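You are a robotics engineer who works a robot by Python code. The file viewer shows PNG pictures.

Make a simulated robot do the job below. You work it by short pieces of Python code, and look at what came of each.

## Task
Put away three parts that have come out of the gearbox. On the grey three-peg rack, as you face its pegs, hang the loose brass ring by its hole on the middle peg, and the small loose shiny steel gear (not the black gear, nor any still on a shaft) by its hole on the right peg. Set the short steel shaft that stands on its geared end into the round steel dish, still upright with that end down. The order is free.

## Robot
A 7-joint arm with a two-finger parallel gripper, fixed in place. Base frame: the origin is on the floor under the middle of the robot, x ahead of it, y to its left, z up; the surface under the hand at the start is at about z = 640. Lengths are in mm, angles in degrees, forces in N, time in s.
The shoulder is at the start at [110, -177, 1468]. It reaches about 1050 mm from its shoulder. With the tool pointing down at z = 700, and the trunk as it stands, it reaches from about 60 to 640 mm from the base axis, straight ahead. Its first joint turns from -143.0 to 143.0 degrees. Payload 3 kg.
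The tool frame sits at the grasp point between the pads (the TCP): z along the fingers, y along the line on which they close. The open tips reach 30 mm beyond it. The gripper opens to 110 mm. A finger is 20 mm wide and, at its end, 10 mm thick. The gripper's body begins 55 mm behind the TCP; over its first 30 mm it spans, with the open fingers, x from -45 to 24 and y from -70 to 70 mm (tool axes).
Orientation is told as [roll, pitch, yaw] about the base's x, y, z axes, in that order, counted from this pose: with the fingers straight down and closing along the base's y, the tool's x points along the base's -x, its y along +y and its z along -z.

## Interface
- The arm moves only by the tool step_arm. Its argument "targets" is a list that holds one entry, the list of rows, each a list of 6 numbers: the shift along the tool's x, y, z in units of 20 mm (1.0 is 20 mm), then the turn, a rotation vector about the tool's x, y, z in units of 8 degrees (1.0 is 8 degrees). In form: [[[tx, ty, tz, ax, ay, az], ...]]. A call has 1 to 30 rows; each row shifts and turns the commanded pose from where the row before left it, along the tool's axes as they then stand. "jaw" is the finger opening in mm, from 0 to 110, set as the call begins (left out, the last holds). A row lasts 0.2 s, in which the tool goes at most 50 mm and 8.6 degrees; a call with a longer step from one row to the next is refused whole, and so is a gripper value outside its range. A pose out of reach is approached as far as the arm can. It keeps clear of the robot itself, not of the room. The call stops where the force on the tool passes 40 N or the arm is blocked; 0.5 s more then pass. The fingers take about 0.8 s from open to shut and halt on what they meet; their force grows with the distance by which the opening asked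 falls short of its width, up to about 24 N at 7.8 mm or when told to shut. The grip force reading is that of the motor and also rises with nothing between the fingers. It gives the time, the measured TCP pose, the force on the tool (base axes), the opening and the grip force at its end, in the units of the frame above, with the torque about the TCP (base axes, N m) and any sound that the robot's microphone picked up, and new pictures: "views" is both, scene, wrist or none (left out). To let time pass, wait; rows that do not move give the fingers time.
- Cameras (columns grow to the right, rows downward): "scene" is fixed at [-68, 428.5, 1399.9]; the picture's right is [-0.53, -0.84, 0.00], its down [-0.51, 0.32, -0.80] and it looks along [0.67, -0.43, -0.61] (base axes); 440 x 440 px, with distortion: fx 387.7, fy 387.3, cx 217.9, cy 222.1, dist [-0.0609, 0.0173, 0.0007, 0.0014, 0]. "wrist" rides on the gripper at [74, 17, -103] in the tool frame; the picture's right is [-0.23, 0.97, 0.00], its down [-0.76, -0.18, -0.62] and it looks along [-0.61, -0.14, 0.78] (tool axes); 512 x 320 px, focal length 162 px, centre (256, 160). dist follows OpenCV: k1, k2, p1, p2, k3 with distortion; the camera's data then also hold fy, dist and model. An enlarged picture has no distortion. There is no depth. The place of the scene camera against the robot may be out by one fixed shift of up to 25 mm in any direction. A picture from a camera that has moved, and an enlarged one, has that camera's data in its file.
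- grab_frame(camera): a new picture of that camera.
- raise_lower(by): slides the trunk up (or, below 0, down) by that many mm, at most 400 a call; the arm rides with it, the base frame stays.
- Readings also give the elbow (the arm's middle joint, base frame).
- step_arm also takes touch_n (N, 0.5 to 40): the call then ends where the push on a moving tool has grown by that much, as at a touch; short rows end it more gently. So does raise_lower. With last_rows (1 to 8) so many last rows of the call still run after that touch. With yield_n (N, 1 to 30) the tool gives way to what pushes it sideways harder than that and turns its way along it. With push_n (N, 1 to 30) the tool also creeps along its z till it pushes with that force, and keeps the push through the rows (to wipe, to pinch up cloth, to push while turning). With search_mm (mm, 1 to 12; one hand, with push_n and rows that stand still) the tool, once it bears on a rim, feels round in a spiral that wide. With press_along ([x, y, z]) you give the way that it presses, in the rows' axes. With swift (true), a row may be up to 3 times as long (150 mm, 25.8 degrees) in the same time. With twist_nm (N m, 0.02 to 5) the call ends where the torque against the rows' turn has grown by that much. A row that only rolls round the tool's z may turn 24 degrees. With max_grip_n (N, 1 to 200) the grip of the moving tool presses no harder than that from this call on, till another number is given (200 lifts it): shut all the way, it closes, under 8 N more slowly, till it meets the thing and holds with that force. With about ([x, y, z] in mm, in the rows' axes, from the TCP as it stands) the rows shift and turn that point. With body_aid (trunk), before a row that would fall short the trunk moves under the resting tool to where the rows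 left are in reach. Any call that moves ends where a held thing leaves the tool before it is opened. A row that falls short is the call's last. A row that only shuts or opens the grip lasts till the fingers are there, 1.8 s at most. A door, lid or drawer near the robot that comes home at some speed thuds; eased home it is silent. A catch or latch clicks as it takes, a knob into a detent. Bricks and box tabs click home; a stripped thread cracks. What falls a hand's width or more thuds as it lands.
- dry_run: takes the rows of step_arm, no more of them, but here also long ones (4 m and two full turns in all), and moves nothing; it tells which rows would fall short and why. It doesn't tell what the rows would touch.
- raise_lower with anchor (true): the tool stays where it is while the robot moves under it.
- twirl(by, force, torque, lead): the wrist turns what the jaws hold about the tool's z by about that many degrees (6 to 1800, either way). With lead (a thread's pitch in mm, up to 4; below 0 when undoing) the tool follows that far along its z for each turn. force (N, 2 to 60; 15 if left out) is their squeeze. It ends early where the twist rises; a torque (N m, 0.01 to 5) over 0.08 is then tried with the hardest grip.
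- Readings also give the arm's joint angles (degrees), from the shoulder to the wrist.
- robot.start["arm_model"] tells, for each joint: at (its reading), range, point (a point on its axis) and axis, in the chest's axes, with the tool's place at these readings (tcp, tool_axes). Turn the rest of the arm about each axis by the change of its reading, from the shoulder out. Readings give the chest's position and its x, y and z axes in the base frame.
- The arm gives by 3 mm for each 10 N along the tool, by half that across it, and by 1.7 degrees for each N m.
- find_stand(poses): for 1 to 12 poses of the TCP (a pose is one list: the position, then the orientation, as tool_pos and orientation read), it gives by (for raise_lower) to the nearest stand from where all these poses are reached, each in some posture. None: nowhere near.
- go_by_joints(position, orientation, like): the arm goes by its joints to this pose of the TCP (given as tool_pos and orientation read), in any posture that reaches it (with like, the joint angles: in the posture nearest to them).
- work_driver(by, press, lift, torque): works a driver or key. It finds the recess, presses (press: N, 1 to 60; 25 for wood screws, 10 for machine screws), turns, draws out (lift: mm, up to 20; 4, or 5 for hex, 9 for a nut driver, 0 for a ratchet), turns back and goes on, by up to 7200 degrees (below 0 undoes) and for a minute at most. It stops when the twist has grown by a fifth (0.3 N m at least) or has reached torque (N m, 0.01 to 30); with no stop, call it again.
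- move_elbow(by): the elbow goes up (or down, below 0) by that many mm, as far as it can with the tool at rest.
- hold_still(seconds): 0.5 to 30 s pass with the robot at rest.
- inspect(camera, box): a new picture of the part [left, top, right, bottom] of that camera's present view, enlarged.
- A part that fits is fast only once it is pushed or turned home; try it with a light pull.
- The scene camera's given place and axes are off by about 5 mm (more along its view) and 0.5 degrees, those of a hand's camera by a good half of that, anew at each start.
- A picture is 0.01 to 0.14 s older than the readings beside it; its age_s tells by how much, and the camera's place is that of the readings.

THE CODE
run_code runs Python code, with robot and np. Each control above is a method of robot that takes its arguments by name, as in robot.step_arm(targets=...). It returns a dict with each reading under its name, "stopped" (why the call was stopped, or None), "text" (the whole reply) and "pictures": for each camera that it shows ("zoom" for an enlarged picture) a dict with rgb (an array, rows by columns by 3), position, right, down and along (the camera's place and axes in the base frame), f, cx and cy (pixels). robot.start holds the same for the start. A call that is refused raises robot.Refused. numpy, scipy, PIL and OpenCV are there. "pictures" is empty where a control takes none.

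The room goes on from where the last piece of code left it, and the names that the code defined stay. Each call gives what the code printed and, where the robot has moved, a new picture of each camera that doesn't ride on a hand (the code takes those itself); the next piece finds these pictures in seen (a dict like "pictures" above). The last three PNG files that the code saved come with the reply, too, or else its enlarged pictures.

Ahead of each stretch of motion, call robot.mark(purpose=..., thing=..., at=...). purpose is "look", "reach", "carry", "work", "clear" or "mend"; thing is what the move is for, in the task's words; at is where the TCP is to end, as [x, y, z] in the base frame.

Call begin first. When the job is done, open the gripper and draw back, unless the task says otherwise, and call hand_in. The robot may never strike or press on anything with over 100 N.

Request:
begin()

```text
The code runs in /workdir/runs/start0.
time: 0.0
tool_pos: [668.6, -366.4, 969.4]
orientation: [0.0, 0.0, 0.1]
wrist_force: [-0.1, 0.1, -0.6]
torque: [0.0, 0.03, 0.0]
opening: 110.1
grip_force: 0.1
joint angles: [54.3, 15.9, -30.0, 14.7, -41.1, -39.0, -23.9]
elbow: [467.4, -275.7, 1173.3]
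trunk travel left (down, up): [-775.0, 115.0]
chest position: [2.7, -2.7, 1383.3]
chest axes: [[1.0, 0.0, -0.0019], [0.0, 1.0, 0.002], [0.0019, -0.002, 1.0]]
at 0 s; pictures: scene
```

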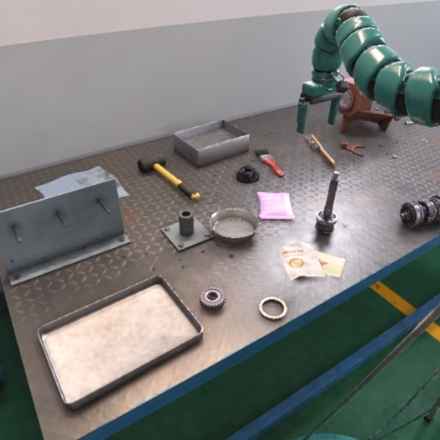

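```python
print(robot.start.keys())
print(robot.start['text'] if 'text' in robot.start else '')
print(robot.start['arm_model'])
for k,v in robot.start['pictures'].items():
    print(k,{a:b for a,b in v.items() if a!='rgb'})
from PIL import Image
def save(p,name):
    Image.fromarray(p['rgb']).save(name)
r=robot.inspect(camera='scene',box=[0,160,147,307])
z1=r['pictures']['zoom']; print({a:b for a,b in z1.items() if a!='rgb'}, z1['rgb'].shape)
save(z1,'z1.png')
r=robot.inspect(camera='scene',box=[185,245,305,365])
z2=r['pictures']['zoom']; save(z2,'z2.png')
r=robot.grab_frame(camera='wrist')
w0=r['pictures']['wrist']; save(w0,'w0.png');print({a:b for a,b in w0.items() if a!='rgb'})
```

```text
dict_keys(['stopped', 'text', 'time', 'tool_pos', 'orientation', 'wrist_force', 'torque', 'opening', 'grip_force', 'joint angles', 'elbow', 'trunk travel left (down, up)', 'chest position', 'chest axes', 'pictures', 'arm_model'])
time: 0.0
tool_pos: [668.6, -366.4, 969.4]
orientation: [0.0, 0.0, 0.1]
wrist_force: [-0.1, 0.1, -0.6]
torque: [0.0, 0.03, 0.0]
opening: 110.1
grip_force: 0.1
joint angles: [54.3, 15.9, -30.0, 14.7, -41.1, -39.0, -23.9]
elbow: [467.4, -275.7, 1173.3]
trunk travel left (down, up): [-775.0, 115.0]
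chest position: [2.7, -2.7, 1383.3]
chest axes: [[1.0, 0.0, -0.0019], [0.0, 1.0, 0.002], [0.0019, -0.002, 1.0]]
{'at': [54.29, 15.87, -30.05, 14.67, -41.1, -39.02, -23.89], 'range': [[-141.0, 141.0], [-24.0, 37.0], [-36.0, 36.0], [-17.0, 37.0], [-164.0, 164.0], [-39.0, 39.0], [-172.0, 172.0]], 'point': [[107.2, -174.2, 85.7], [138.0, -216.9, -117.3], [217.0, -270.9, -199.0], [466.9, -274.2, -207.2], [519.9, -297.6, -177.4], [663.9, -361.5, -214.0], [664.1, -361.7, -274.0]], 'axis': [[0.0019, -0.002, -1.0], [-2.4359, -1.7511, -0.0011], [-0.7844, 1.0921, -1.4806], [-0.12, -3.2477, -2.3319], [0.813, -0.3592, 0.4584], [-1.2149, -2.743, 0.0053], [0.003, -0.0033, -1.0]], 'slides': [False, False, False, False, False, False, False], 'tcp': [664.5, -362.1, -409.0], 'tool_axes': [[-1.0, 0.0, -0.003], [0.0, 1.0, -0.0033], [0.003, -0.0033, -1.0]]}
scene {'position': array([ -68. ,  428.5, 1399.9]), 'right': array([-0.5347, -0.845 ,  0.    ]), 'down': array([-0.5125,  0.3243, -0.7951]), 'along': array([ 0.6719, -0.4252, -0.6065]), 'f': 387.7, 'cx': 217.9, 'cy': 222.1, 'fy': 387.3, 'dist': array([-0.0609,  0.0173,  0.0007,  0.0014,  0.    ]), 'model': 'radial', 'age_s': 0.07}
wrist {'position': array([ 593.1, -349.5, 1072.5]), 'right': array([ 0.2269,  0.974 , -0.0011]), 'down': array([ 0.7624, -0.1768,  0.6225]), 'along': array([ 0.606 , -0.1421, -0.7826]), 'f': 161.9, 'cx': 256.0, 'cy': 160.0, 'age_s': 0.037}
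{'position': array([ -68. ,  428.5, 1399.9]), 'right': array([-0.5347, -0.845 ,  0.    ]), 'down': array([-0.5125,  0.3243, -0.7951]), 'along': array([ 0.6719, -0.4252, -0.6065]), 'f': 1122.8, 'cx': 645.7, 'cy': 186.3, 'age_s': 0.07} (440, 440, 3)
{'position': array([ 593.1, -349.5, 1072.5]), 'right': array([ 0.2269,  0.974 , -0.0011]), 'down': array([ 0.7624, -0.1768,  0.6225]), 'along': array([ 0.606 , -0.1421, -0.7826]), 'f': 161.9, 'cx': 256.0, 'cy': 160.0, 'age_s': 0.037}
at 0 s; pictures: z1.png, z2.png, w0.png
```

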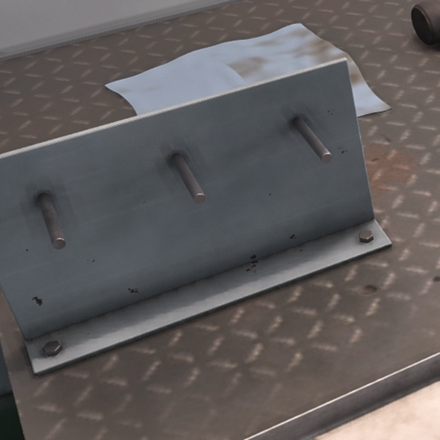

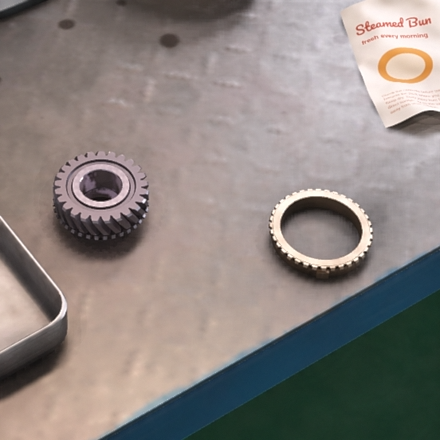

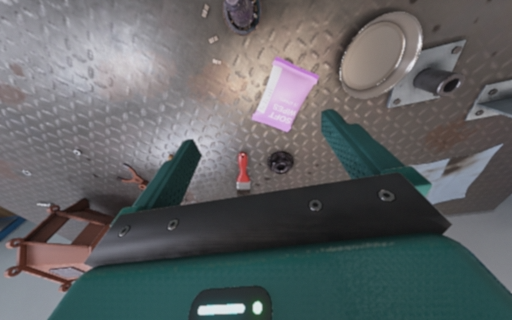

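```python
def zoom(cam,box,name=None):
    r=robot.inspect(camera=cam,box=box)
    p=r['pictures']['zoom']
    if name: save(p,name)
    return p
z3=zoom('scene',[275,155,375,255],'z3.png')
z4=zoom('scene',[155,175,275,295],'z4.png')
z5=zoom('scene',[340,150,440,250],'z5.png')
S0=robot.start['pictures']['scene']
```

```text
at 0 s; pictures: z3.png, z4.png, z5.png
```

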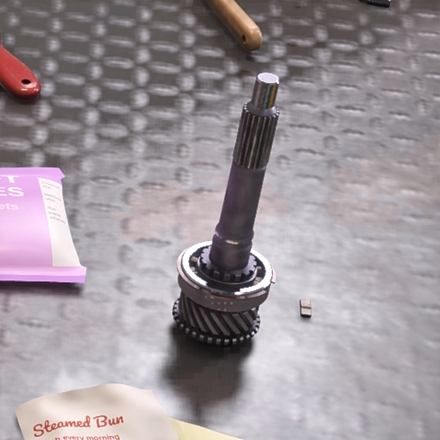

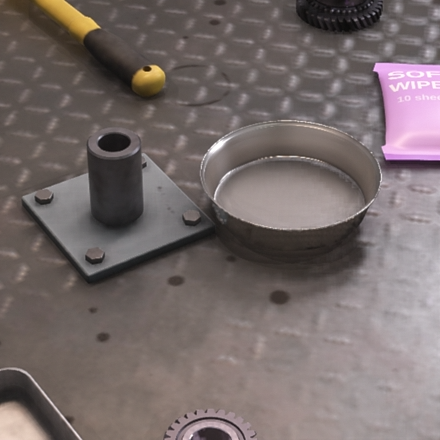

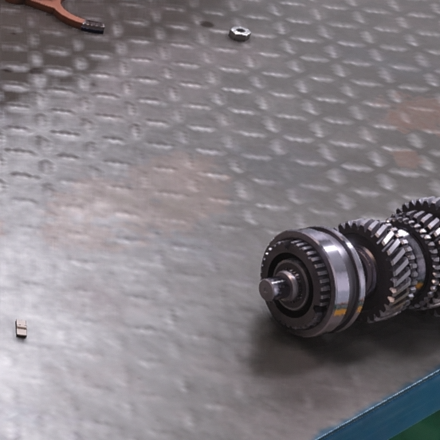

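```python
import cv2
def ray(p,u,v):
    fy=p.get('fy',p['f'])
    if 'dist' in p and p['dist'] is not None:
        K=np.array([[p['f'],0,p['cx']],[0,fy,p['cy']],[0,0,1.]])
        x,y=cv2.undistortPoints(np.array([[[u,v]]],float),K,np.array(p['dist'],float))[0,0]
    else:
        x,y=(u-p['cx'])/p['f'],(v-p['cy'])/fy
    d=np.array(p['along'])+x*np.array(p['right'])+y*np.array(p['down'])
    return np.array(p['position'],float),d/np.linalg.norm(d)
def onz(p,u,v,z):
    o,d=ray(p,u,v); return o+d*(z-o[2])/d[2]
def proj(p,X):
    X=np.atleast_2d(X)-p['position']
    x=X@p['right'];y=X@p['down'];z=X@p['along']
    x=x/z;y=y/z
    if 'dist' in p:
        k1,k2,p1,p2,k3=p['dist']; r2=x*x+y*y
        f=1+k1*r2+k2*r2*r2+k3*r2**3
        x,y=x*f+2*p1*x*y+p2*(r2+2*x*x), y*f+p1*(r2+2*y*y)+2*p2*x*y
    return np.stack([p['f']*x+p['cx'],p.get('fy',p['f'])*y+p['cy']],-1)
def tri(obs):
    A=np.zeros((3,3));b=np.zeros(3);R=[]
    for p,u,v in obs:
        o,d=ray(p,u,v);M=np.eye(3)-np.outer(d,d);A+=M;b+=M@o;R.append((o,M))
    X=np.linalg.solve(A,b)
    return X,[round(float(np.linalg.norm(M@(X-o))),1) for o,M in R]
np.set_printoptions(precision=1,suppress=True)
print('ring',onz(z2,321,229,648),onz(z2,269,229,648),onz(z2,374,229,648))
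print('gear',onz(z2,101,185,668),onz(z2,53,187,668),onz(z2,149,187,668))
print('shaft base',onz(z3,217,320,645))
print('dish',onz(z4,291,175,675),onz(z4,200,175,675),onz(z4,382,175,675))
print('rack base',onz(z1,35,373,646),onz(z1,391,243,646), onz(z1,373,217,646), onz(z1,25,338,646))
wz1=zoom('wrist',[330,0,490,120],'wz1.png')
wz2=zoom('wrist',[190,0,330,140],'wz2.png')
wz3=zoom('wrist',[420,60,512,150],'wz3.png')
```

```text
ring [394.6 -26.  648. ] [413.6   4.  648. ] [375.2 -56.7 648. ]
gear [493.4  89.5 668. ] [509.5 118.3 668. ] [474.3  62.6 668. ]
shaft base [ 562.8 -370.4  645. ]
dish [ 705.1 -120.9  675. ] [746.1 -56.1 675. ] [ 664.1 -185.7  675. ]
rack base [827.6 518.6 646. ] [826.6 175.3 646. ] [877.3 175.2 646. ] [880.5 519.  646. ]
at 0 s; pictures: wz1.png, wz2.png, wz3.png
```

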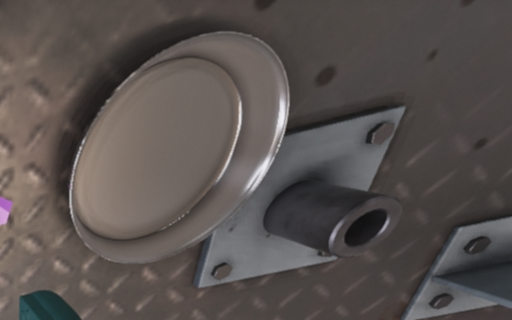

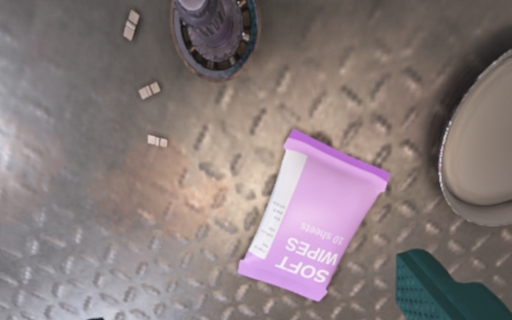

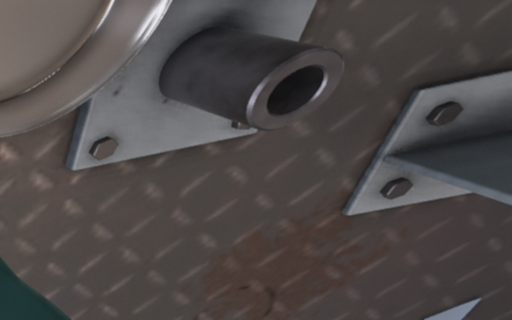

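```python
z6=zoom('scene',[285,70,358,143],'z6.png')
z7=zoom('scene',[230,140,310,220],'z7.png')
wz4=zoom('wrist',[160,100,360,225],'wz4.png')
```

```text
at 0 s; pictures: z6.png, z7.png, wz4.png
```

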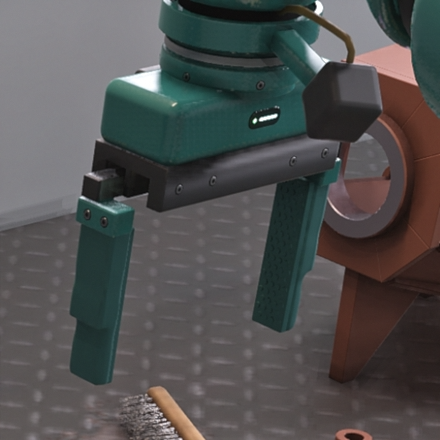

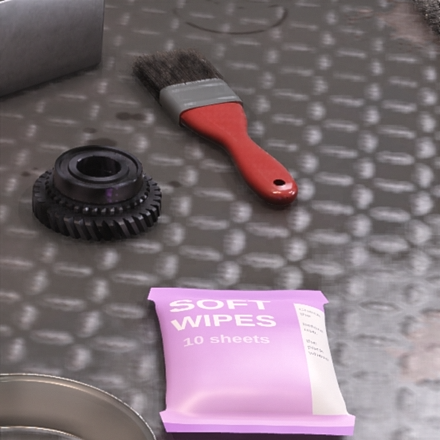

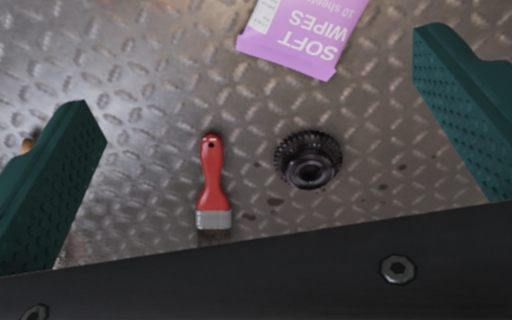

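```python
T=np.array([668.6,-366.4,939.4])
pts=[T+[10,65,0],T+[-10,65,0],T+[-10,55,0],T+[10,-55,0],T+[-10,-55,0],T+[-10,-65,0]]
print(proj(z6,np.array(pts)))
print(proj(wz4,np.array(pts)))
pairs=[
 ((z4,95,254),(wz1,379,133)),
 ((z4,113,143),(wz3,296,90)),
 ((z1,366,235),(wz3,445,113)),
 ((z1,391,243),(wz3,417,90)),
 ((z4,87,279),(wz1,405,106)),
 ((z7,279,183),(wz4,212,145)),
 ((z7,97,164),(wz4,311,173)),
 ((z3,306,306),(wz2,131,25)),
 ((z7,150,289),(wz2,322,300)),
 ((z7,324,291),(wz2,239,273)),
 ((z7,164,432),(wz2,390,174)),
 ((z7,354,434),(wz2,294,128)),
]
for a,b in pairs: print(tri([a,b]))
```

```text
[[ 59.1 378.9]
 [ 87.3 393.9]
 [103.1 389.2]
 [240.2 325.2]
 [269.2 338.9]
 [283.6 334.5]]
[[430.3  80.9]
 [432.9  28.3]
 [401.8  34.9]
 [119.9 141.2]
 [ 97.8  99.3]
 [ 73.2 104.5]]
(array([720.4,  57.9, 657.4]), [1.0, 1.0])
(array([765.4,  13.8, 723.5]), [0.3, 0.3])
(array([840.9, 195.1, 654.3]), [1.2, 1.2])
(array([823.1, 175.7, 647.2]), [1.4, 1.4])
(array([705.9,  74.2, 650.4]), [0.3, 0.3])
(array([ 894.6, -465. ,  651.8]), [0.8, 0.8])
(array([ 950.2, -348. ,  675.2]), [0.0, 0.0])
(array([ 540.5, -439.1,  644. ]), [0.4, 0.4])
(array([ 836.5, -308.8,  649.8]), [1.0, 1.0])
(array([ 776.8, -404.1,  648.2]), [1.9, 1.9])
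(array([ 708.1, -224. ,  647.8]), [0.3, 0.3])
(array([ 644.7, -315.5,  650.1]), [0.2, 0.2])
at 0 s; pictures: none, as the robot has not moved
```

```python
z8=zoom('scene',[292,165,365,238],'z8.png')
z9=zoom('scene',[45,185,118,258],'z9.png')
wz5=zoom('wrist',[200,0,285,53],'wz5.png')
```

```text
at 0 s; pictures: z8.png, z9.png, wz5.png
```

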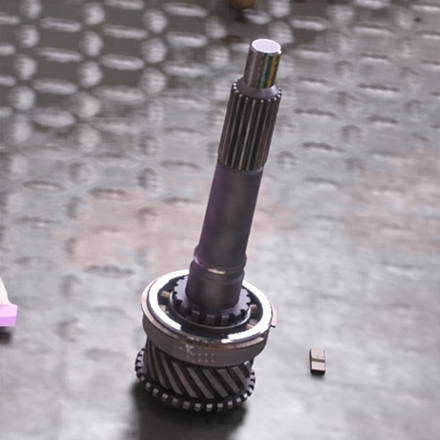

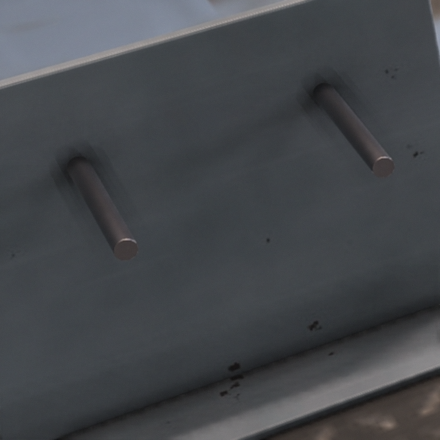

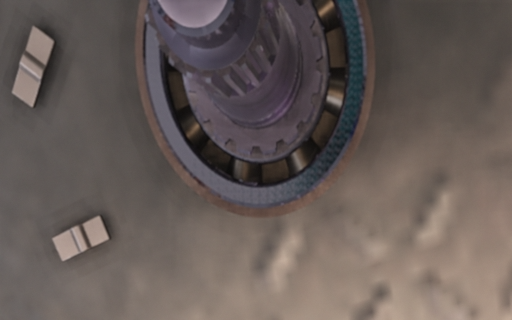

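```python
print('top',tri([(z8,265.5,46.5),(wz5,194,-12)]))
print('bearing',tri([(z8,209,305),(wz5,254,60)]))
for z in (640,644,648): print(onz(z8,196,372,z))
def onplane(p,u,v,n,c):
    o,d=ray(p,u,v); n=np.array(n,float); return o+d*(c-o@n)/(d@n)
# pegs
for root,tip in (((323,95),(383.5,166.5)),((78,167),(125,249.5))):
    R0=onplane(z9,*root,[1,0,0],877); 
    print(R0, onplane(z9,*tip,[0,1,0],R0[1]))
R0=onplane(z1,44,200,[1,0,0],877); print(R0,onplane(z1,59,243,[0,1,0],R0[1]))
print('plate top',onplane(z1,346,61,[1,0,0],877),onplane(z1,0,158,[1,0,0],877))
print(robot.find_stand(poses=[[563,-370,800,0,0,0],[563,-370,860,0,0,0],[705,-121,860,0,0,0],[705,-121,800,0,0,0]])['text'])
```

```text
top (array([ 562. , -367.4,  847.4]), [0.8, 0.8])
bearing (array([ 560.3, -366.1,  695.8]), [0.6, 0.6])
[ 570.3 -378.9  640. ]
[ 567.  -374.7  644. ]
[ 563.6 -370.4  648. ]
[877.  230.9 787.8] [786.1 230.9 801.2]
[877.  345.3 789.5] [785.4 345.3 802.1]
[877.  459.8 788.4] [818.7 459.8 780.3]
plate top [877.  172.9 838.7] [877.  478.6 841.4]
by: -100.0
at 0 s; pictures: scene
```

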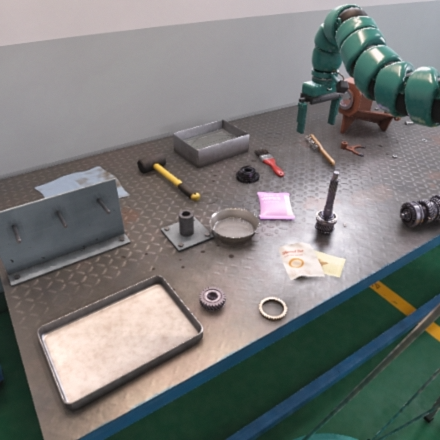

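```python
from scipy.spatial.transform import Rotation as Rot, Slerp
R0=np.array([[-1,0,0],[0,1,0],[0,0,-1.]])
def Rof(o): return Rot.from_euler('xyz',o,degrees=True).as_matrix()@R0
def oof(R): return Rot.from_matrix(R@R0.T).as_euler('xyz',degrees=True)
for yaw in (0,180):
  for tilt in (80,65,50):
    o=[0,-tilt,0] if yaw==0 else [0,tilt,180]
    for y in (231,345):
        print(yaw,tilt,y,robot.find_stand(poses=[[830,y,785]+o,[740,y,800]+o])['text'])
for yaw in (0,180):
  for b in (0,15,30):
    o=[0,b,0] if yaw==0 else [0,-b,180]
    print('pick',yaw,b,robot.find_stand(poses=[[394,-26,672]+o])['text'],robot.find_stand(poses=[[493,89,675]+o])['text'])
```

```text
0 80 231 by: -500.0
0 80 345 by: None
0 65 231 by: -500.0
0 65 345 by: None
0 50 231 by: -500.0
0 50 345 by: None
180 80 231 by: -500.0
180 80 345 by: None
180 65 231 by: -500.0
180 65 345 by: None
180 50 231 by: -500.0
180 50 345 by: None
pick 0 0 by: 0.0 by: -100.0
pick 0 15 by: -100.0 by: -200.0
pick 0 30 by: -100.0 by: -300.0
pick 180 0 by: 0.0 by: -100.0
pick 180 15 by: -100.0 by: -200.0
pick 180 30 by: -100.0 by: -300.0
at 0 s; pictures: scene
```

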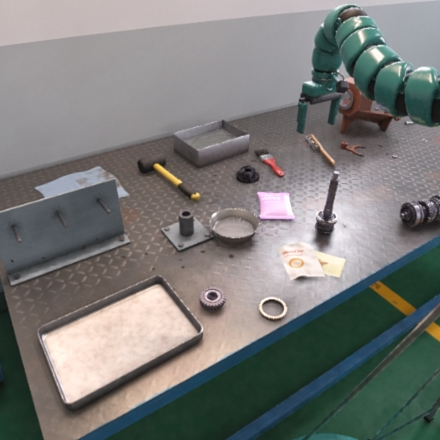

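```python
import time
def fs(*poses):
    r=robot.find_stand(poses=[list(map(float,p)) for p in poses]); return r.get('by')
t=time.time()
for x in (760,800,830):
  print('x',x)
  for tilt in (90,75,60,45,30):
    print('  tilt',tilt,[fs([x,345,785,0,-tilt,az]) for az in (0,10,20,30,45)])
print(time.time()-t)
```

```text
x 760
  tilt 90 [-600.0, -600.0, -500.0, -500.0, -500.0]
  tilt 75 [-600.0, -500.0, -500.0, -400.0, -400.0]
  tilt 60 [-500.0, -500.0, -500.0, -400.0, -400.0]
  tilt 45 [None, -400.0, -500.0, -500.0, -500.0]
  tilt 30 [None, None, None, None, None]
x 800
  tilt 90 [-600.0, -600.0, -600.0, -600.0, -600.0]
  tilt 75 [-500.0, -600.0, -600.0, -500.0, -500.0]
  tilt 60 [None, -500.0, -500.0, -500.0, -500.0]
  tilt 45 [None, None, None, None, None]
  tilt 30 [None, None, None, None, None]
x 830
  tilt 90 [None, -600.0, -600.0, -600.0, -600.0]
  tilt 75 [None, -500.0, -600.0, -600.0, -600.0]
  tilt 60 [None, None, -500.0, -500.0, -500.0]
  tilt 45 [None, None, None, None, None]
  tilt 30 [None, None, None, None, None]
8.951572179794312
at 0 s; pictures: scene
```

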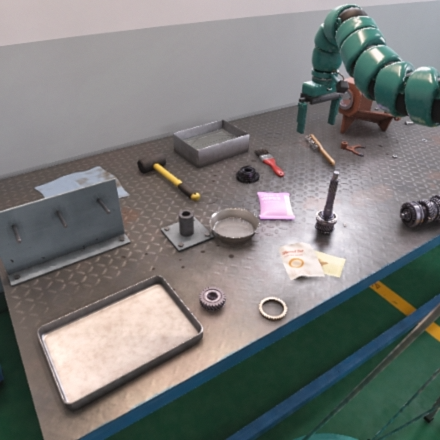

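```python
from scipy.optimize import least_squares
def rx(a): c,s=np.cos(a),np.sin(a); return np.array([[1,0,0],[0,c,-s],[0,s,c]])
def ry(a): c,s=np.cos(a),np.sin(a); return np.array([[c,0,s],[0,1,0],[-s,0,c]])
def rz(a): c,s=np.cos(a),np.sin(a); return np.array([[c,-s,0],[s,c,0],[0,0,1]])
def fk(q,trunk=0):
    q=np.radians(q); p=np.array([109.9,-176.8,1468.5+trunk]); R=np.eye(3); P=[p]
    def go(L):
        nonlocal p
        p=p+R@np.array([0,0,-L]); P.append(p)
    R=R@rz(-q[0]); go(85)
    for i in range(3): R=R@ry(-q[1]); go(65)
    for i in range(2): R=R@rx(-q[2]); go(65)
    for i in range(4): R=R@ry(-q[3]); go(65)
    R=R@rz(-q[4]); go(60)
    for i in range(3): R=R@ry(-q[5]); go(65 if i<2 else 60)
    R=R@rz(-q[6]); go(135)
    return np.array(P),R@R0
q0=robot.start['joint angles']
P,R=fk(q0); print(P); print(oof(R))
print(robot.dry_run(targets=[[[5.4,0,8,0,0,0]]])['text'])
```

```text
[[ 109.9 -176.8 1468.5]
 [ 109.9 -176.8 1383.5]
 [ 120.3 -191.3 1321. ]
 [ 140.3 -219.1 1265.7]
 [ 168.3 -258.1 1222. ]
 [ 219.  -273.  1184.1]
 [ 278.8 -259.6 1162.2]
 [ 343.  -255.8 1153.3]
 [ 407.6 -261.6 1157.8]
 [ 468.3 -276.7 1175.6]
 [ 521.1 -300.2 1205.4]
 [ 569.8 -321.9 1232.9]
 [ 627.9 -347.8 1219.7]
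 [ 665.4 -364.7 1169.4]
 [ 665.7 -364.9 1109.4]
 [ 666.2 -365.4  974.4]]
[-0.2 -0.2 -0.1]
every row is in reach
at 0 s; pictures: scene
```

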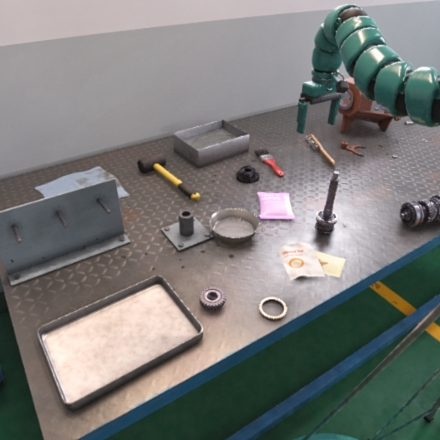

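```python
lo=np.array([-141,-24,-36,-17,-164,-39,-172.]);hi=np.array([141,37,36,37,164,39,172.])
def ik(pos,R,trunk,qi,w=0.02,qref=None):
    qref=np.array(qi if qref is None else qref,float)
    mult=np.array([1,3,2,4,1,3,1.])
    def f(q):
        P,Rr=fk(q,trunk)
        return np.r_[P[-1]-pos,200*Rot.from_matrix(Rr@R.T).as_rotvec(),w*(q-qref)*np.sqrt(mult)]
    s=least_squares(f,np.clip(qi,lo+1e-3,hi-1e-3),bounds=(lo,hi))
    e=f(s.x); return s.x,np.linalg.norm(e[:3]),np.degrees(np.linalg.norm(e[3:6])/200)
for name,pos,o in [('mid az15',[815,345,785],[0,-82,15]),('mid az10',[805,345,785],[0,-82,10]),('mid az20',[815,345,785],[0,-82,20]),('mid az20 t70',[815,345,785],[0,-70,20]),('right',[825,231,785],[0,-82,0])]:
    for tr in (-400,-450,-500,-550):
        q,e,ea=ik(np.array(pos,float),Rof(o),tr,[-40,28,0,0,-90,-5,90])
        P,_=fk(q,tr)
        print(name,tr,q,round(e,1),round(ea,1),'minz',P[4:,2].min().round())
print([onz(S0,u,v,640) for u,v in ((440,232),(250,345),(140,407))])
```

```text
mid az15 -400 [-68.   27.9  15.7  -0.6 -84.9  -7.1  91.2] 0.0 0.0 minz 785.0
mid az15 -450 [-16.1  28.4 -19.8   1.  -80.4 -13.8  80.1] 0.0 0.0 minz 785.0
mid az15 -500 [-19.7  37.  -19.   -8.4 -85.5 -12.4 106.9] 0.0 0.0 minz 785.0
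mid az15 -550 [-15.2  37.  -21.4  -5.5 -70.4 -13.1  89.6] 0.0 0.0 minz 785.0
mid az10 -400 [-67.5  27.8  13.7  -0.3 -83.3  -9.9  90.4] 0.0 0.0 minz 785.0
mid az10 -450 [-72.4  30.7  17.4  -2.2 -87.4  -9.2  89.8] 0.0 0.0 minz 785.0
mid az10 -500 [-17.6  30.7 -20.5   0.4 -75.3 -16.6  78.9] 0.0 0.0 minz 785.0
mid az10 -550 [-19.5  37.  -20.1  -5.7 -71.5 -15.3  91. ] 0.0 0.0 minz 785.0
mid az20 -400 [-15.6  25.5 -18.7   2.5 -84.3 -11.   78.7] 0.0 0.0 minz 785.0
mid az20 -450 [ -8.9  29.8 -23.5  -0.9 -82.3 -12.   85.7] 0.0 0.0 minz 785.0
mid az20 -500 [-10.8  36.4 -23.7  -6.8 -81.7 -11.  102.5] 0.0 0.0 minz 785.0
mid az20 -550 [ -8.8  37.  -24.4  -4.8 -67.4 -11.4  87.1] 0.0 0.0 minz 785.0
mid az20 t70 -400 [-28.9  35.9 -10.7 -10.4 -88.6  -8.3 105.8] 0.0 0.0 minz 785.0
mid az20 t70 -450 [-20.8  37.  -16.5  -8.7 -67.1  -9.1  88.1] 0.0 0.0 minz 785.0
mid az20 t70 -500 [-15.1  37.  -19.8  -5.6 -48.8 -11.2  69.4] 0.0 0.0 minz 785.0
mid az20 t70 -550 [-14.9  37.  -19.3  -3.1 -38.9 -13.3  56.6] 0.0 0.0 minz 785.0
right -400 [-23.9  20.3 -13.4  10.8 -77.3 -16.6  60.6] 0.0 0.0 minz 760.0
right -450 [-19.9  21.5 -16.7  11.1 -75.7 -17.8  54.8] 0.0 0.0 minz 735.0
right -500 [-16.6  23.1 -19.2  10.9 -73.6 -19.   51. ] 0.0 0.0 minz 710.0
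right -550 [-14.4  25.2 -20.7  10.4 -70.4 -20.3  48.6] 0.0 0.0 minz 689.0
[array([ 353. , -673.1,  640. ]), array([341.8,  82.2, 640. ]), array([340.2, 355.5, 640. ])]
at 0 s; pictures: none, as the robot has not moved
```

```python
def clear(P):
    # link-centre height over the table / distance to its edge, for chain points up to the wrist
    Q=P[2:13]
    dx=np.maximum(335-Q[:,0],0); dz=np.maximum(Q[:,2]-640,0)
    return np.hypot(dx,dz).min()
rng=np.random.default_rng(0)
def best(pos,o,tr,n=10):
    out=[]
    for i in range(n):
        qi=lo+(hi-lo)*rng.uniform(.15,.85,7)
        q,e,ea=ik(np.array(pos,float),Rof(o),tr,qi,w=0.02,qref=(lo+hi)/2)
        if e<1 and ea<.5:
            P,_=fk(q,tr); m=np.min(np.minimum(q-lo,hi-q)/(hi-lo))
            out.append((round(m,2),round(clear(P)),q.round(0)))
    out.sort(key=lambda a:-a[0]); return out[:2]
t=time.time()
for name,pos,o in [('ring',[394,-26,672],[0,0,0]),('gear',[493,89,675],[0,0,0]),('mid',[810,345,785],[0,-80,12]),('right',[820,231,785],[0,-80,0])]:
    for tr in (-200,-275,-350,-425):
        print(name,tr,best(pos,o,tr,6))
print(time.time()-t)
```

```text
ring -200 [(np.float64(0.0), 263, array([ -27.,    1.,   36.,   35.,  -99.,   35., -105.])), (np.float64(0.0), 277, array([-32.,   1., -29.,  35., -70., -39., -15.]))]
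ring -275 []
ring -350 []
ring -425 []
gear -200 [(np.float64(0.0), 244, array([-19.,   7., -25.,  25., -54., -39.,   9.])), (np.float64(0.0), 267, array([ -64.,    5.,   36.,   22., -108.,   35., -117.]))]
gear -275 [(np.float64(0.0), 244, array([-15.,   8., -36.,  25., -77., -39.,   2.])), (np.float64(0.0), 244, array([-15.,   8., -36.,  25., -77., -39.,   2.]))]
gear -350 []
gear -425 []
mid -200 []
mid -275 []
mid -350 [(np.float64(0.21), 188, array([-45.,  24.,  -1.,   3., -78., -12.,  81.])), (np.float64(0.21), 188, array([-45.,  24.,  -1.,   3., -78., -12.,  81.]))]
mid -425 [(np.float64(0.21), 147, array([-47.,  24.,   0.,   7., -59., -13.,  58.])), (np.float64(0.21), 147, array([-47.,  24.,   0.,   7., -59., -13.,  58.]))]
right -200 []
right -275 [(np.float64(0.26), 188, array([-45.,  19.,   2.,   8., -75., -14.,  82.])), (np.float64(0.26), 188, array([-45.,  19.,   2.,   8., -75., -14.,  82.]))]
right -350 [(np.float64(0.29), 143, array([-45.,  19.,   2.,  11., -61., -16.,  61.])), (np.float64(0.29), 143, array([-45.,  19.,   2.,  11., -61., -16.,  61.]))]
right -425 [(np.float64(0.27), 94, array([-44.,  20.,   1.,  14., -54., -18.,  49.])), (np.float64(0.27), 94, array([-44.,  20.,   1.,  14., -54., -18.,  49.]))]
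4.84600567817688
at 0 s; pictures: none, as the robot has not moved
```

```python
from scipy.interpolate import BSpline
state={'r':robot.start}
LOG=[]
def cur():
    r=state['r']; return np.array(r['tool_pos'],float),Rof(r['orientation'])
def upd(r,show=True):
    state['r']=r
    if show: print({k:r.get(k) for k in ('stopped','time','tool_pos','orientation','wrist_force','torque','opening','grip_force','joint angles','elbow','chest position')})
    return r
def curve(ctrl,n=400):
    ctrl=np.array(ctrl,float); k=min(len(ctrl)-1,2)
    kn=np.r_[[0]*k,np.linspace(0,1,len(ctrl)-k+1),[1]*k]
    return BSpline(kn,ctrl,k)(np.linspace(0,1,n))
def plan(ctrl,Rend=None,v=38,w=7,rwin=(0,1),start=None,acc=2.5):
    p0,Rs=cur() if start is None else start
    C=curve([p0]+[np.array(c,float) for c in ctrl])
    s=np.r_[0,np.cumsum(np.linalg.norm(np.diff(C,axis=0),axis=1))]
    u=s/s[-1] if s[-1]>1e-6 else np.linspace(0,1,len(s))
    Rend=Rs if Rend is None else Rend
    rv=Rot.from_matrix(Rs.T@Rend).as_rotvec(); ang=np.degrees(np.linalg.norm(rv))
    a=np.clip((u-rwin[0])/(rwin[1]-rwin[0]),0,1); a=0.5*a+0.5*(a*a*(3-2*a))
    cost=np.r_[0,np.cumsum(np.maximum(np.diff(s)/v,np.diff(a)*ang/w))+1e-9*np.arange(1,len(s))]
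    N=1
    while True:
        wt=np.minimum(1,np.minimum(np.arange(N)+1,N-np.arange(N))/acc)
        if wt.sum()>=cost[-1]: break
        N+=1
    tt=np.cumsum(wt)/wt.sum()*cost[-1]
    poses=[(np.array([np.interp(t,cost,C[:,i]) for i in range(3)]),Rs@Rot.from_rotvec(rv*np.interp(t,cost,a)).as_matrix()) for t in tt]
    rows=[];p,R=p0,Rs
    for pn,Rn in poses:
        rows.append([float(x) for x in np.r_[R.T@(pn-p)/20,np.degrees(Rot.from_matrix(R.T@Rn).as_rotvec())/8]]);p,R=pn,Rn
    return rows,poses
def move(ctrl,Rend=None,v=38,w=7,rwin=(0,1),**kw):
    rows,_=plan(ctrl,Rend,v,w,rwin)
    d=robot.dry_run(targets=[rows])['text']
    if 'every row is in reach' not in d:
        print('NOT MOVED',d); return None
    return upd(robot.step_arm(targets=[rows],**kw))
def wshot(name=None):
    p=robot.grab_frame(camera='wrist')['pictures']['wrist']
    p=dict(p); p['tcp'],p['R']=cur(); p['opening']=state['r']['opening']; LOG.append(p)
    if name: save(p,name)
    return p
w0=dict(w0); w0['tcp'],w0['R']=cur(); w0['opening']=110; LOG.append(w0)
robot.mark(purpose='reach',thing='short steel shaft',at=[561,-367,810])
move([[580,-367,945],[561,-367,900]],Rof([0,0,0]),jaw=64)
w1=wshot('w1.png')
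wz6=zoom('wrist',[170,20,340,126],'wz6.png')
z10=zoom('scene',[290,105,400,215],'z10.png')
```

```text
{'stopped': None, 'time': 2.4, 'tool_pos': [558.0, -364.9, 901.6], 'orientation': [0.1, 0.1, 0.1], 'wrist_force': [-0.1, -0.2, -0.4], 'torque': [-0.03, 0.01, 0.05], 'opening': 64.3, 'grip_force': 0.1, 'joint angles': [44.7, 7.6, -30.5, 23.7, -62.8, -38.4, -49.2], 'elbow': [417.7, -201.0, 1109.0], 'chest position': [2.2, -2.3, 1383.3]}
at 2 s; pictures: scene, w1.png, wz6.png, z10.png
```

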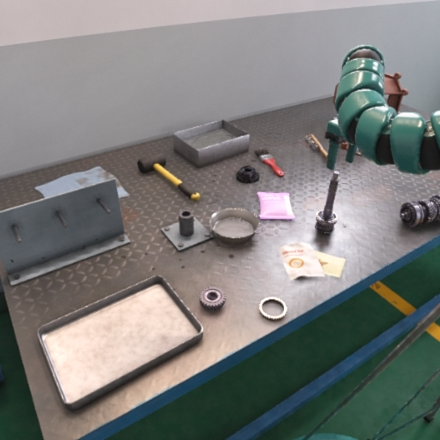

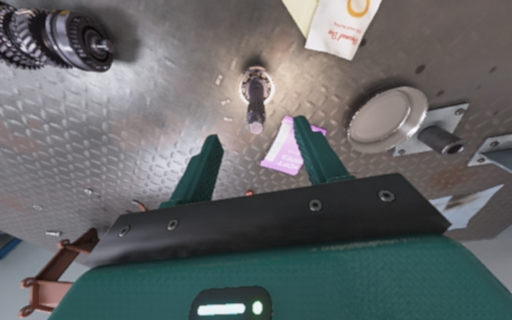

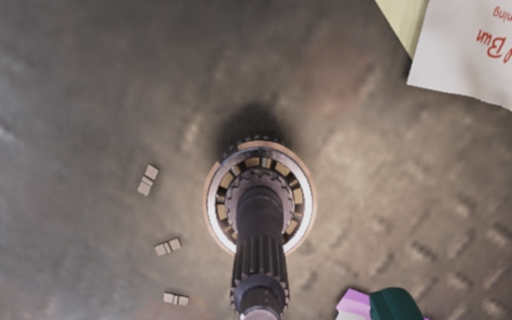

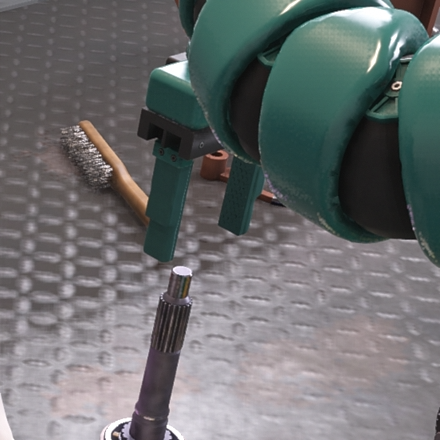

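```python
wz7=zoom('wrist',[180,70,340,170],'wz7.png')
wz8=zoom('wrist',[340,75,512,182],'wz8.png')
z11=zoom('scene',[305,125,378,198],'z11.png')
```

```text
at 2 s; pictures: wz7.png, wz8.png, z11.png
```

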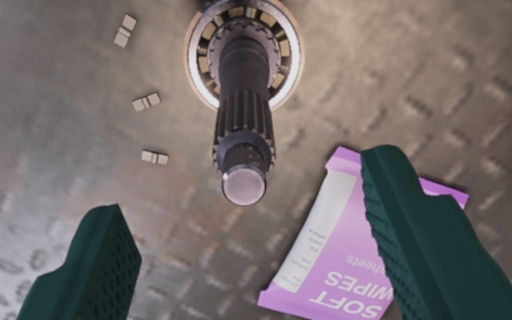

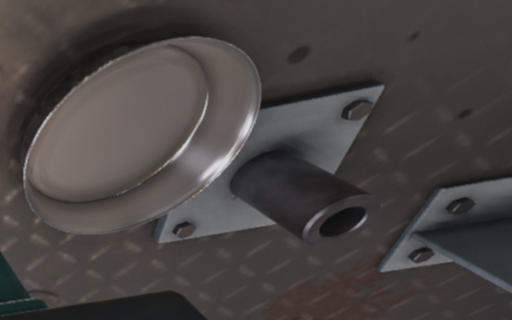

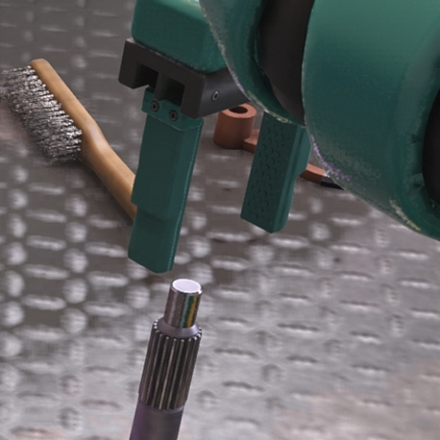

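```python
def tag(p,src): p['tcp'],p['R']=src['tcp'],src['R']; p['w']=True; return p
for p in (wz1,wz2,wz3,wz4,wz5,w0): tag(p,w0)
for p in (wz6,wz7,wz8,w1): tag(p,w1)
cal=np.zeros(12)
def fix(p,c=None):
    c=cal if c is None else c
    q={k:p[k] for k in ('f','cx','cy','fy','dist') if k in p}
    A=np.array([p['right'],p['down'],p['along']],float).T
    if p.get('w'):
        q['position']=np.array(p['position'])+A@c[6:9]; A=A@Rot.from_rotvec(np.radians(c[9:12])).as_matrix()
    else:
        q['position']=np.array(p['position'])+A@c[0:3]; A=A@Rot.from_rotvec(np.radians(c[3:6])).as_matrix()
    q['right'],q['down'],q['along']=A.T
    return q
OBS={
'A':[(z4,95,254),(wz1,379,132),(wz8,358,109)],
'B':[(z4,113,143),(wz3,296,90),(wz8,343,221)],
'C':[(z1,366,234.5),(wz3,446,113),(wz8,461,205)],
'D':[(z1,391,243),(wz3,417,90),(wz8,441,188)],
'E':[(z4,87,276),(wz1,405,106),(wz8,384,85)],
'F':[(z8,317.5,359),(wz5,33,66),(wz6,148,179)],
'G':[(wz5,81,238),(wz6,168,247)],
'H':[(wz2,157,141),(wz6,176,299)],
'top':[(z8,265.5,46.5),(wz7,243.5,186)],
'J':[(z4,176,281),(wz1,325,74),(wz8,299,54)],
'K':[(wz1,222,271),(wz8,184,229)],
'L':[(wz3,397,188),(wz8,422,254)],
'M':[(z7,279,183),(wz4,212,145)],
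'N':[(z7,97,164),(wz4,311,173)],
'O':[(z7,324,291),(wz2,239,273),(wz7,258,304)],
'P':[(z7,354,434),(wz2,294,128),(wz7,338,146)],
}
def fp(src,x,y): # fingertip point, base-like offsets with hand straight down
    return src['tcp']+src['R']@np.array([-x,y,30.])
KN=[]
for p,src,h,uv in ((z6,w0,55,[(70,371),(97,385),(111,381),(252,319),(281,332),(294,326)]),(z11,w1,32.15,[(128,257),(157,273),(172,269),(241,218),(273,233),(286,226)])):
    for (x,y),o in zip([(10,h+10),(-10,h+10),(-10,h),(10,-h),(-10,-h),(-10,-h-10)],uv): KN.append((p,fp(src,x,y),o,2.5))
for p,src,h,uv in ((wz4,w0,55,[(60,105),(85,99),(107,143),(414,28),(440,23),(413,85)]),(wz7,w1,32.15,[(90,208),(118,204),(141,255),(361,151),(396,145),(362,205)])):
    for (x,y),o in zip([(-10,-h-10),(-10,-h),(10,-h),(-10,h),(-10,h+10),(10,h)],uv): KN.append((p,fp(src,x,y),o,6))
PTS={}
def ba(show=True):
    global cal
    names=list(OBS); X0=np.array([tri([(fix(p),u,v) for p,u,v in OBS[n]])[0] for n in names])
    sig=np.array([12,12,14,.5,.5,.5,3,3,5,.3,.3,.3])
    def f(x):
        c=x[:12];X=x[12:].reshape(-1,3);r=[c/sig];cache={}
        def F(p):
            if id(p) not in cache: cache[id(p)]=fix(p,c)
            return cache[id(p)]
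        for n,Xi in zip(names,X):
            for p,u,v in OBS[n]: r.append((proj(F(p),Xi)[0]-(u,v))/1.3)
        for p,Xk,o,s in KN: r.append((proj(F(p),Xk)[0]-o)/s)
        return np.concatenate(r)
    s=least_squares(f,np.r_[cal,X0.ravel()],loss='soft_l1'); cal=s.x[:12]
    sd=np.sqrt(np.diag(np.linalg.inv(s.jac.T@s.jac)))
    with np.printoptions(precision=2): print('cal',cal,'\nsd',sd[:12])
    for i,(n,Xi) in enumerate(zip(names,s.x[12:].reshape(-1,3))):
        PTS[n]=Xi
        if show: print(n,Xi,sd[12+3*i:15+3*i],[float(np.linalg.norm(proj(fix(p),Xi)[0]-(u,v)).round(1)) for p,u,v in OBS[n]])
    if show: print([tuple(map(float,(proj(fix(p),Xk)[0]-o).round(0))) for p,Xk,o,s_ in KN])
ba()
```

```text
cal [-3.54  0.82 23.92  0.03  0.32 -0.3   1.11 -0.04  9.91  0.73  0.11  0.12] 
sd [5.15 4.9  4.33 0.26 0.27 0.19 0.95 0.8  1.24 0.21 0.29 0.15]
A [719.1  52.9 657.5] [2.5 2.2 2.6] [0.4, 1.7, 0.8]
B [764.8   9.3 721.4] [2.2 2.  2.4] [0.7, 0.3, 1.2]
C [837.5 187.1 653.7] [3.3 2.7 3.4] [0.4, 0.4, 0.2]
D [819.9 168.3 647. ] [3.2 2.7 3.3] [0.3, 1.9, 2.1]
E [705.7  67.9 652.3] [2.5 2.2 2.7] [0.6, 0.5, 1.5]
F [ 542.8 -434.9  646.1] [1.2 1.3 1.7] [0.3, 0.1, 0.4]
G [ 587.3 -436.8  646.8] [1.2 1.5 3.4] [0.1, 0.2]
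H [ 626.  -444.7  646.2] [1.8 1.9 4.7] [0.5, 0.4]
top [ 565.7 -366.3  844.3] [0.9 0.8 1.1] [0.2, 0.2]
J [672.1   7.3 643.7] [2.3 2.  2.5] [0.3, 1.1, 1.6]
K [808.6 -35.9 656.3] [4.  4.5 5.3] [0.3, 0.2]
L [891.2 186.  653.9] [4.9 6.8 5.5] [0.6, 0.8]
M [ 886.2 -458.6  655.3] [4.  3.2 4. ] [0.2, 0.3]
N [ 944.2 -345.9  675.3] [4.3 2.8 3.6] [0.7, 1.9]
O [ 772.5 -400.6  650.6] [2.8 2.2 3. ] [1.2, 1.8, 0.4]
P [ 645.6 -315.1  650.7] [1.6 1.5 2. ] [0.3, 1.2, 1.2]
[(-4.0, -1.0), (-2.0, 0.0), (0.0, -1.0), (-2.0, -2.0), (-1.0, -1.0), (0.0, 0.0), (-2.0, 0.0), (2.0, 3.0), (2.0, 1.0), (-1.0, -1.0), (-0.0, 1.0), (2.0, 3.0), (-2.0, 2.0), (-1.0, 3.0), (1.0, 3.0), (-6.0, 3.0), (2.0, 1.0), (-5.0, 2.0), (-6.0, -3.0), (1.0, -6.0), (3.0, 2.0), (-4.0, -5.0), (1.0, -8.0), (2.0, 8.0)]
at 2 s; pictures: none, as the robot has not moved
```

```python
robot.mark(purpose='reach',thing='short steel shaft',at=[565,-366.5,808])
move([[565,-366.5,870],[565,-366.5,808]],Rof([0,0,0]),v=30)
w2=wshot('w2.png')
z12=zoom('scene',[298,140,378,220],'z12.png')
```

```text
{'stopped': None, 'time': 4.0, 'tool_pos': [565.6, -367.4, 809.8], 'orientation': [0.1, 0.1, 0.1], 'wrist_force': [0.3, -0.3, -0.1], 'torque': [-0.01, 0.05, 0.0], 'opening': 64.3, 'grip_force': 0.0, 'joint angles': [53.3, 6.4, -27.8, 18.9, -52.5, -33.5, -41.3], 'elbow': [401.4, -221.5, 1063.4], 'chest position': [2.2, -2.3, 1383.3]}
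at 4 s; pictures: scene, w2.png, z12.png
```

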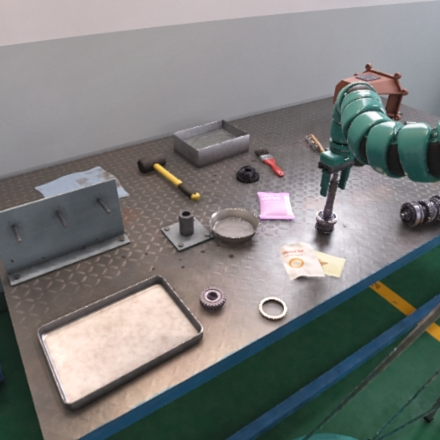

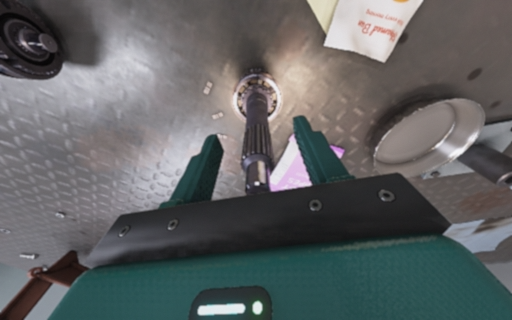

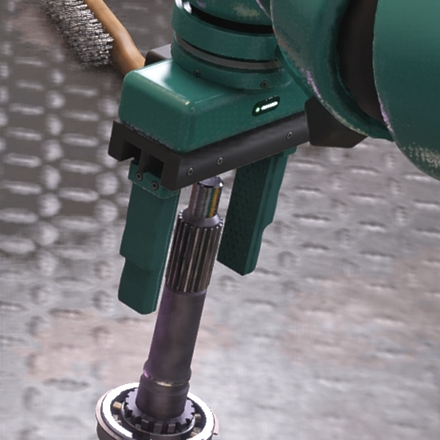

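```python
upd(robot.step_arm(targets=[[[0,0,0,0,0,0]]],jaw=0))
w3=wshot('w3.png')
def circ(c,r,n=(0,0,1),N=180):
    n=np.array(n,float);n/=np.linalg.norm(n); a=np.cross(n,[0.3,1,0.1]);a/=np.linalg.norm(a);b=np.cross(n,a)
    t=np.linspace(0,2*np.pi,N); return np.array(c)+r*(np.outer(np.cos(t),a)+np.outer(np.sin(t),b))
def fitcirc(obs,x0,n=(0,0,1),zfix=None):
    def f(x):
        C=circ(x[:3],x[3],n,1500);r=[]
        for p,uv in obs:
            q=proj(fix(p),C)
            for o in uv:
                d=np.linalg.norm(q-o,axis=1);i=d.argmin();j=i+1 if i<len(q)-1 else 1
                t=q[j]-q[i];t/=np.linalg.norm(t); e=np.array(o)-q[i]; r.append(t[0]*e[1]-t[1]*e[0])
        if zfix is not None: r.append((x[2]-zfix)*5)
        return np.array(r)
    s=least_squares(f,x0,diff_step=1e-4,loss='soft_l1'); return s.x,np.abs(s.fun).mean().round(2)
def overlay(p,curves,name,scale=1):
    im=cv2.resize(p['rgb'],None,fx=scale,fy=scale,interpolation=cv2.INTER_CUBIC).copy()
    for C in curves:
        q=(proj(fix(p),C)+.5)*scale-.5
        cv2.polylines(im,[np.round(q*16).astype(np.int32)],False,(0,255,0),1,cv2.LINE_AA,4)
    Image.fromarray(im).save(name)
dish,e=fitcirc([(z4,[(200,172),(382,178),(285,120),(295,231),(230,133),(350,136),(225,211),(360,214)]),(wz1,[(70,190),(289,95),(225,31),(120,263),(130,83),(240,205)]),(wz8,[(24,175),(261,90),(195,37),(95,234),(90,77),(200,190)])],[705,-121,675,75])
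print(dish,e)
overlay(z4,[circ(dish[:3],dish[3])],'o1.png',2)
overlay(w3|{'w':True},[circ(dish[:3],dish[3])],'o2.png',2)
```

```text
{'stopped': None, 'time': 5.2, 'tool_pos': [566.4, -367.0, 809.1], 'orientation': [0.0, 0.0, 0.1], 'wrist_force': [-0.4, 1.2, 0.1], 'torque': [-0.07, 0.01, -0.09], 'opening': 22.7, 'grip_force': 24.1, 'joint angles': [53.0, 6.3, -27.8, 19.0, -52.6, -33.5, -41.4], 'elbow': [400.5, -222.0, 1062.9], 'chest position': [2.0, -2.7, 1383.6]}
[ 697.6 -117.1  684.3   74.2] 0.98
at 5 s; pictures: scene, w3.png, o1.png, o2.png
```

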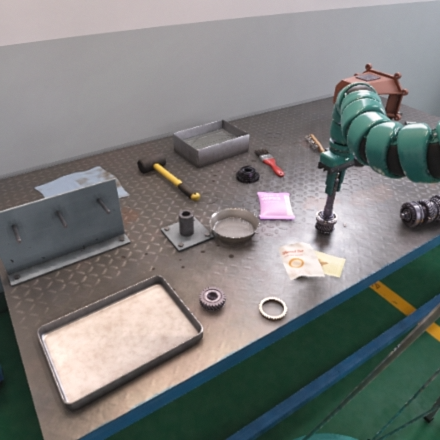

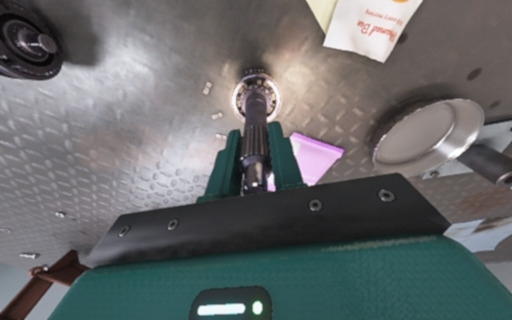

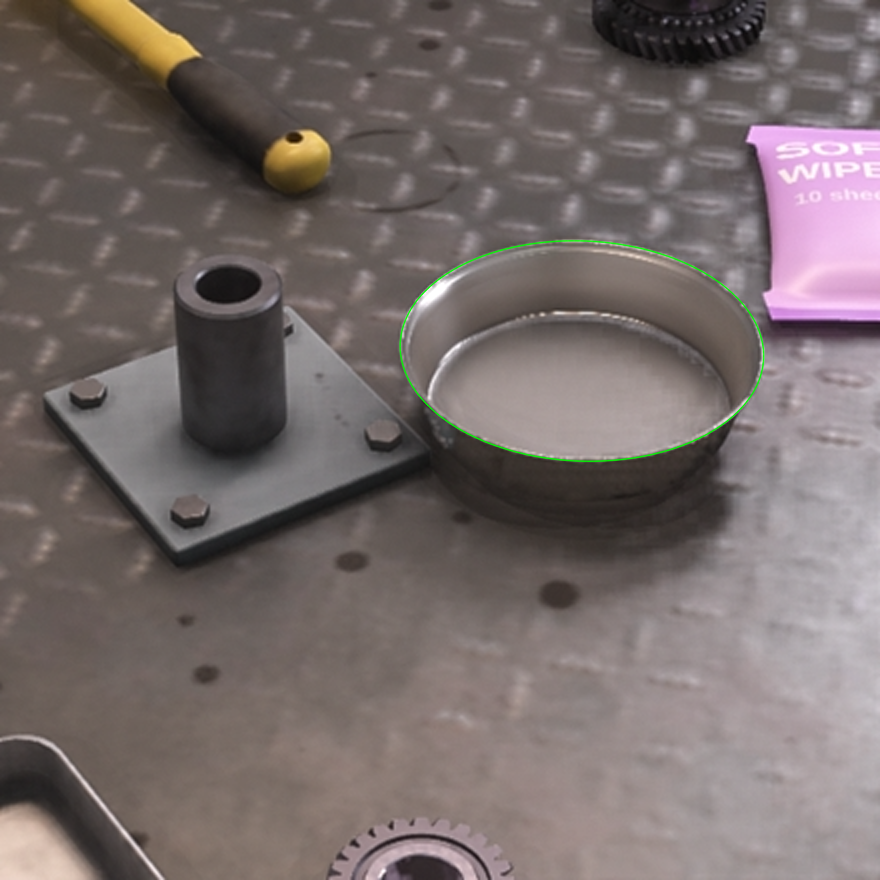

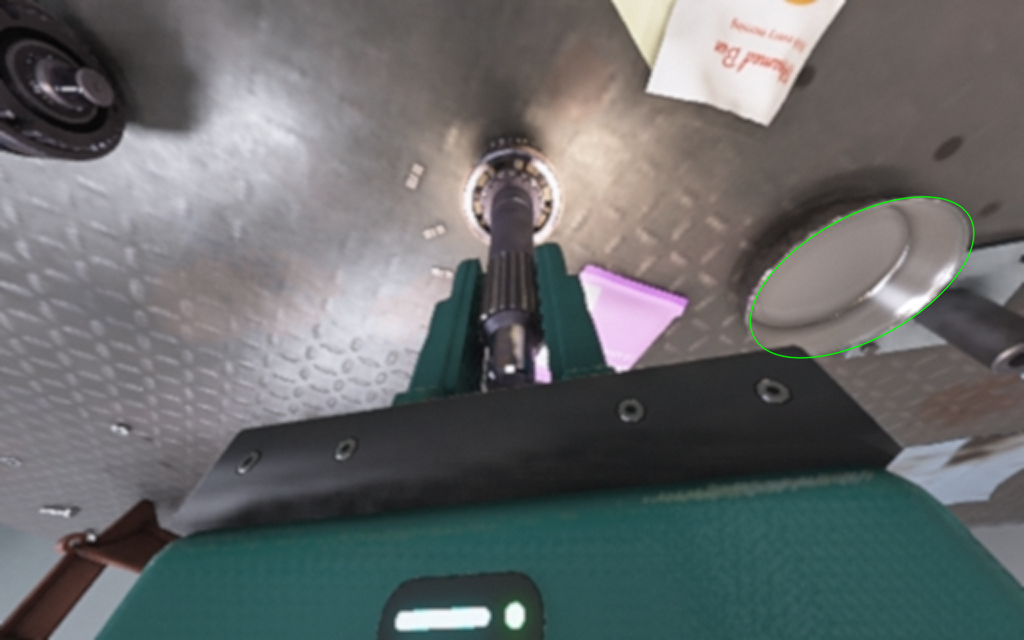

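```python
robot.mark(purpose='carry',thing='short steel shaft into the round steel dish',at=[698,-117,812])
move([[566.4,-367,888],[632,-242,890],[698,-117,890],[698,-117,832]],Rof([0,0,0]),v=30)
w4=tag(wshot('w4.png'),LOG[-1])
z13=zoom('scene',[180,130,300,250],'z13.png')
```

```text
{'stopped': 'stopped in row 14: the force on the tool passed its limit at 49 N (the readings are from after the stop); the commanded pose is now the measured one', 'time': 8.5, 'tool_pos': [703.6, -124.7, 869.6], 'orientation': [-1.6, -0.1, -0.2], 'wrist_force': [-1.3, -2.0, -1.4], 'torque': [-0.08, -0.06, -0.02], 'opening': 14.5, 'grip_force': 23.8, 'joint angles': [33.8, 16.5, -27.3, 8.7, -33.8, -32.4, 8.7], 'elbow': [485.2, -146.7, 1130.8], 'chest position': [3.0, -1.6, 1381.2]}
at 8 s; hardest force stop 49 N; pictures: scene, w4.png, z13.png
```

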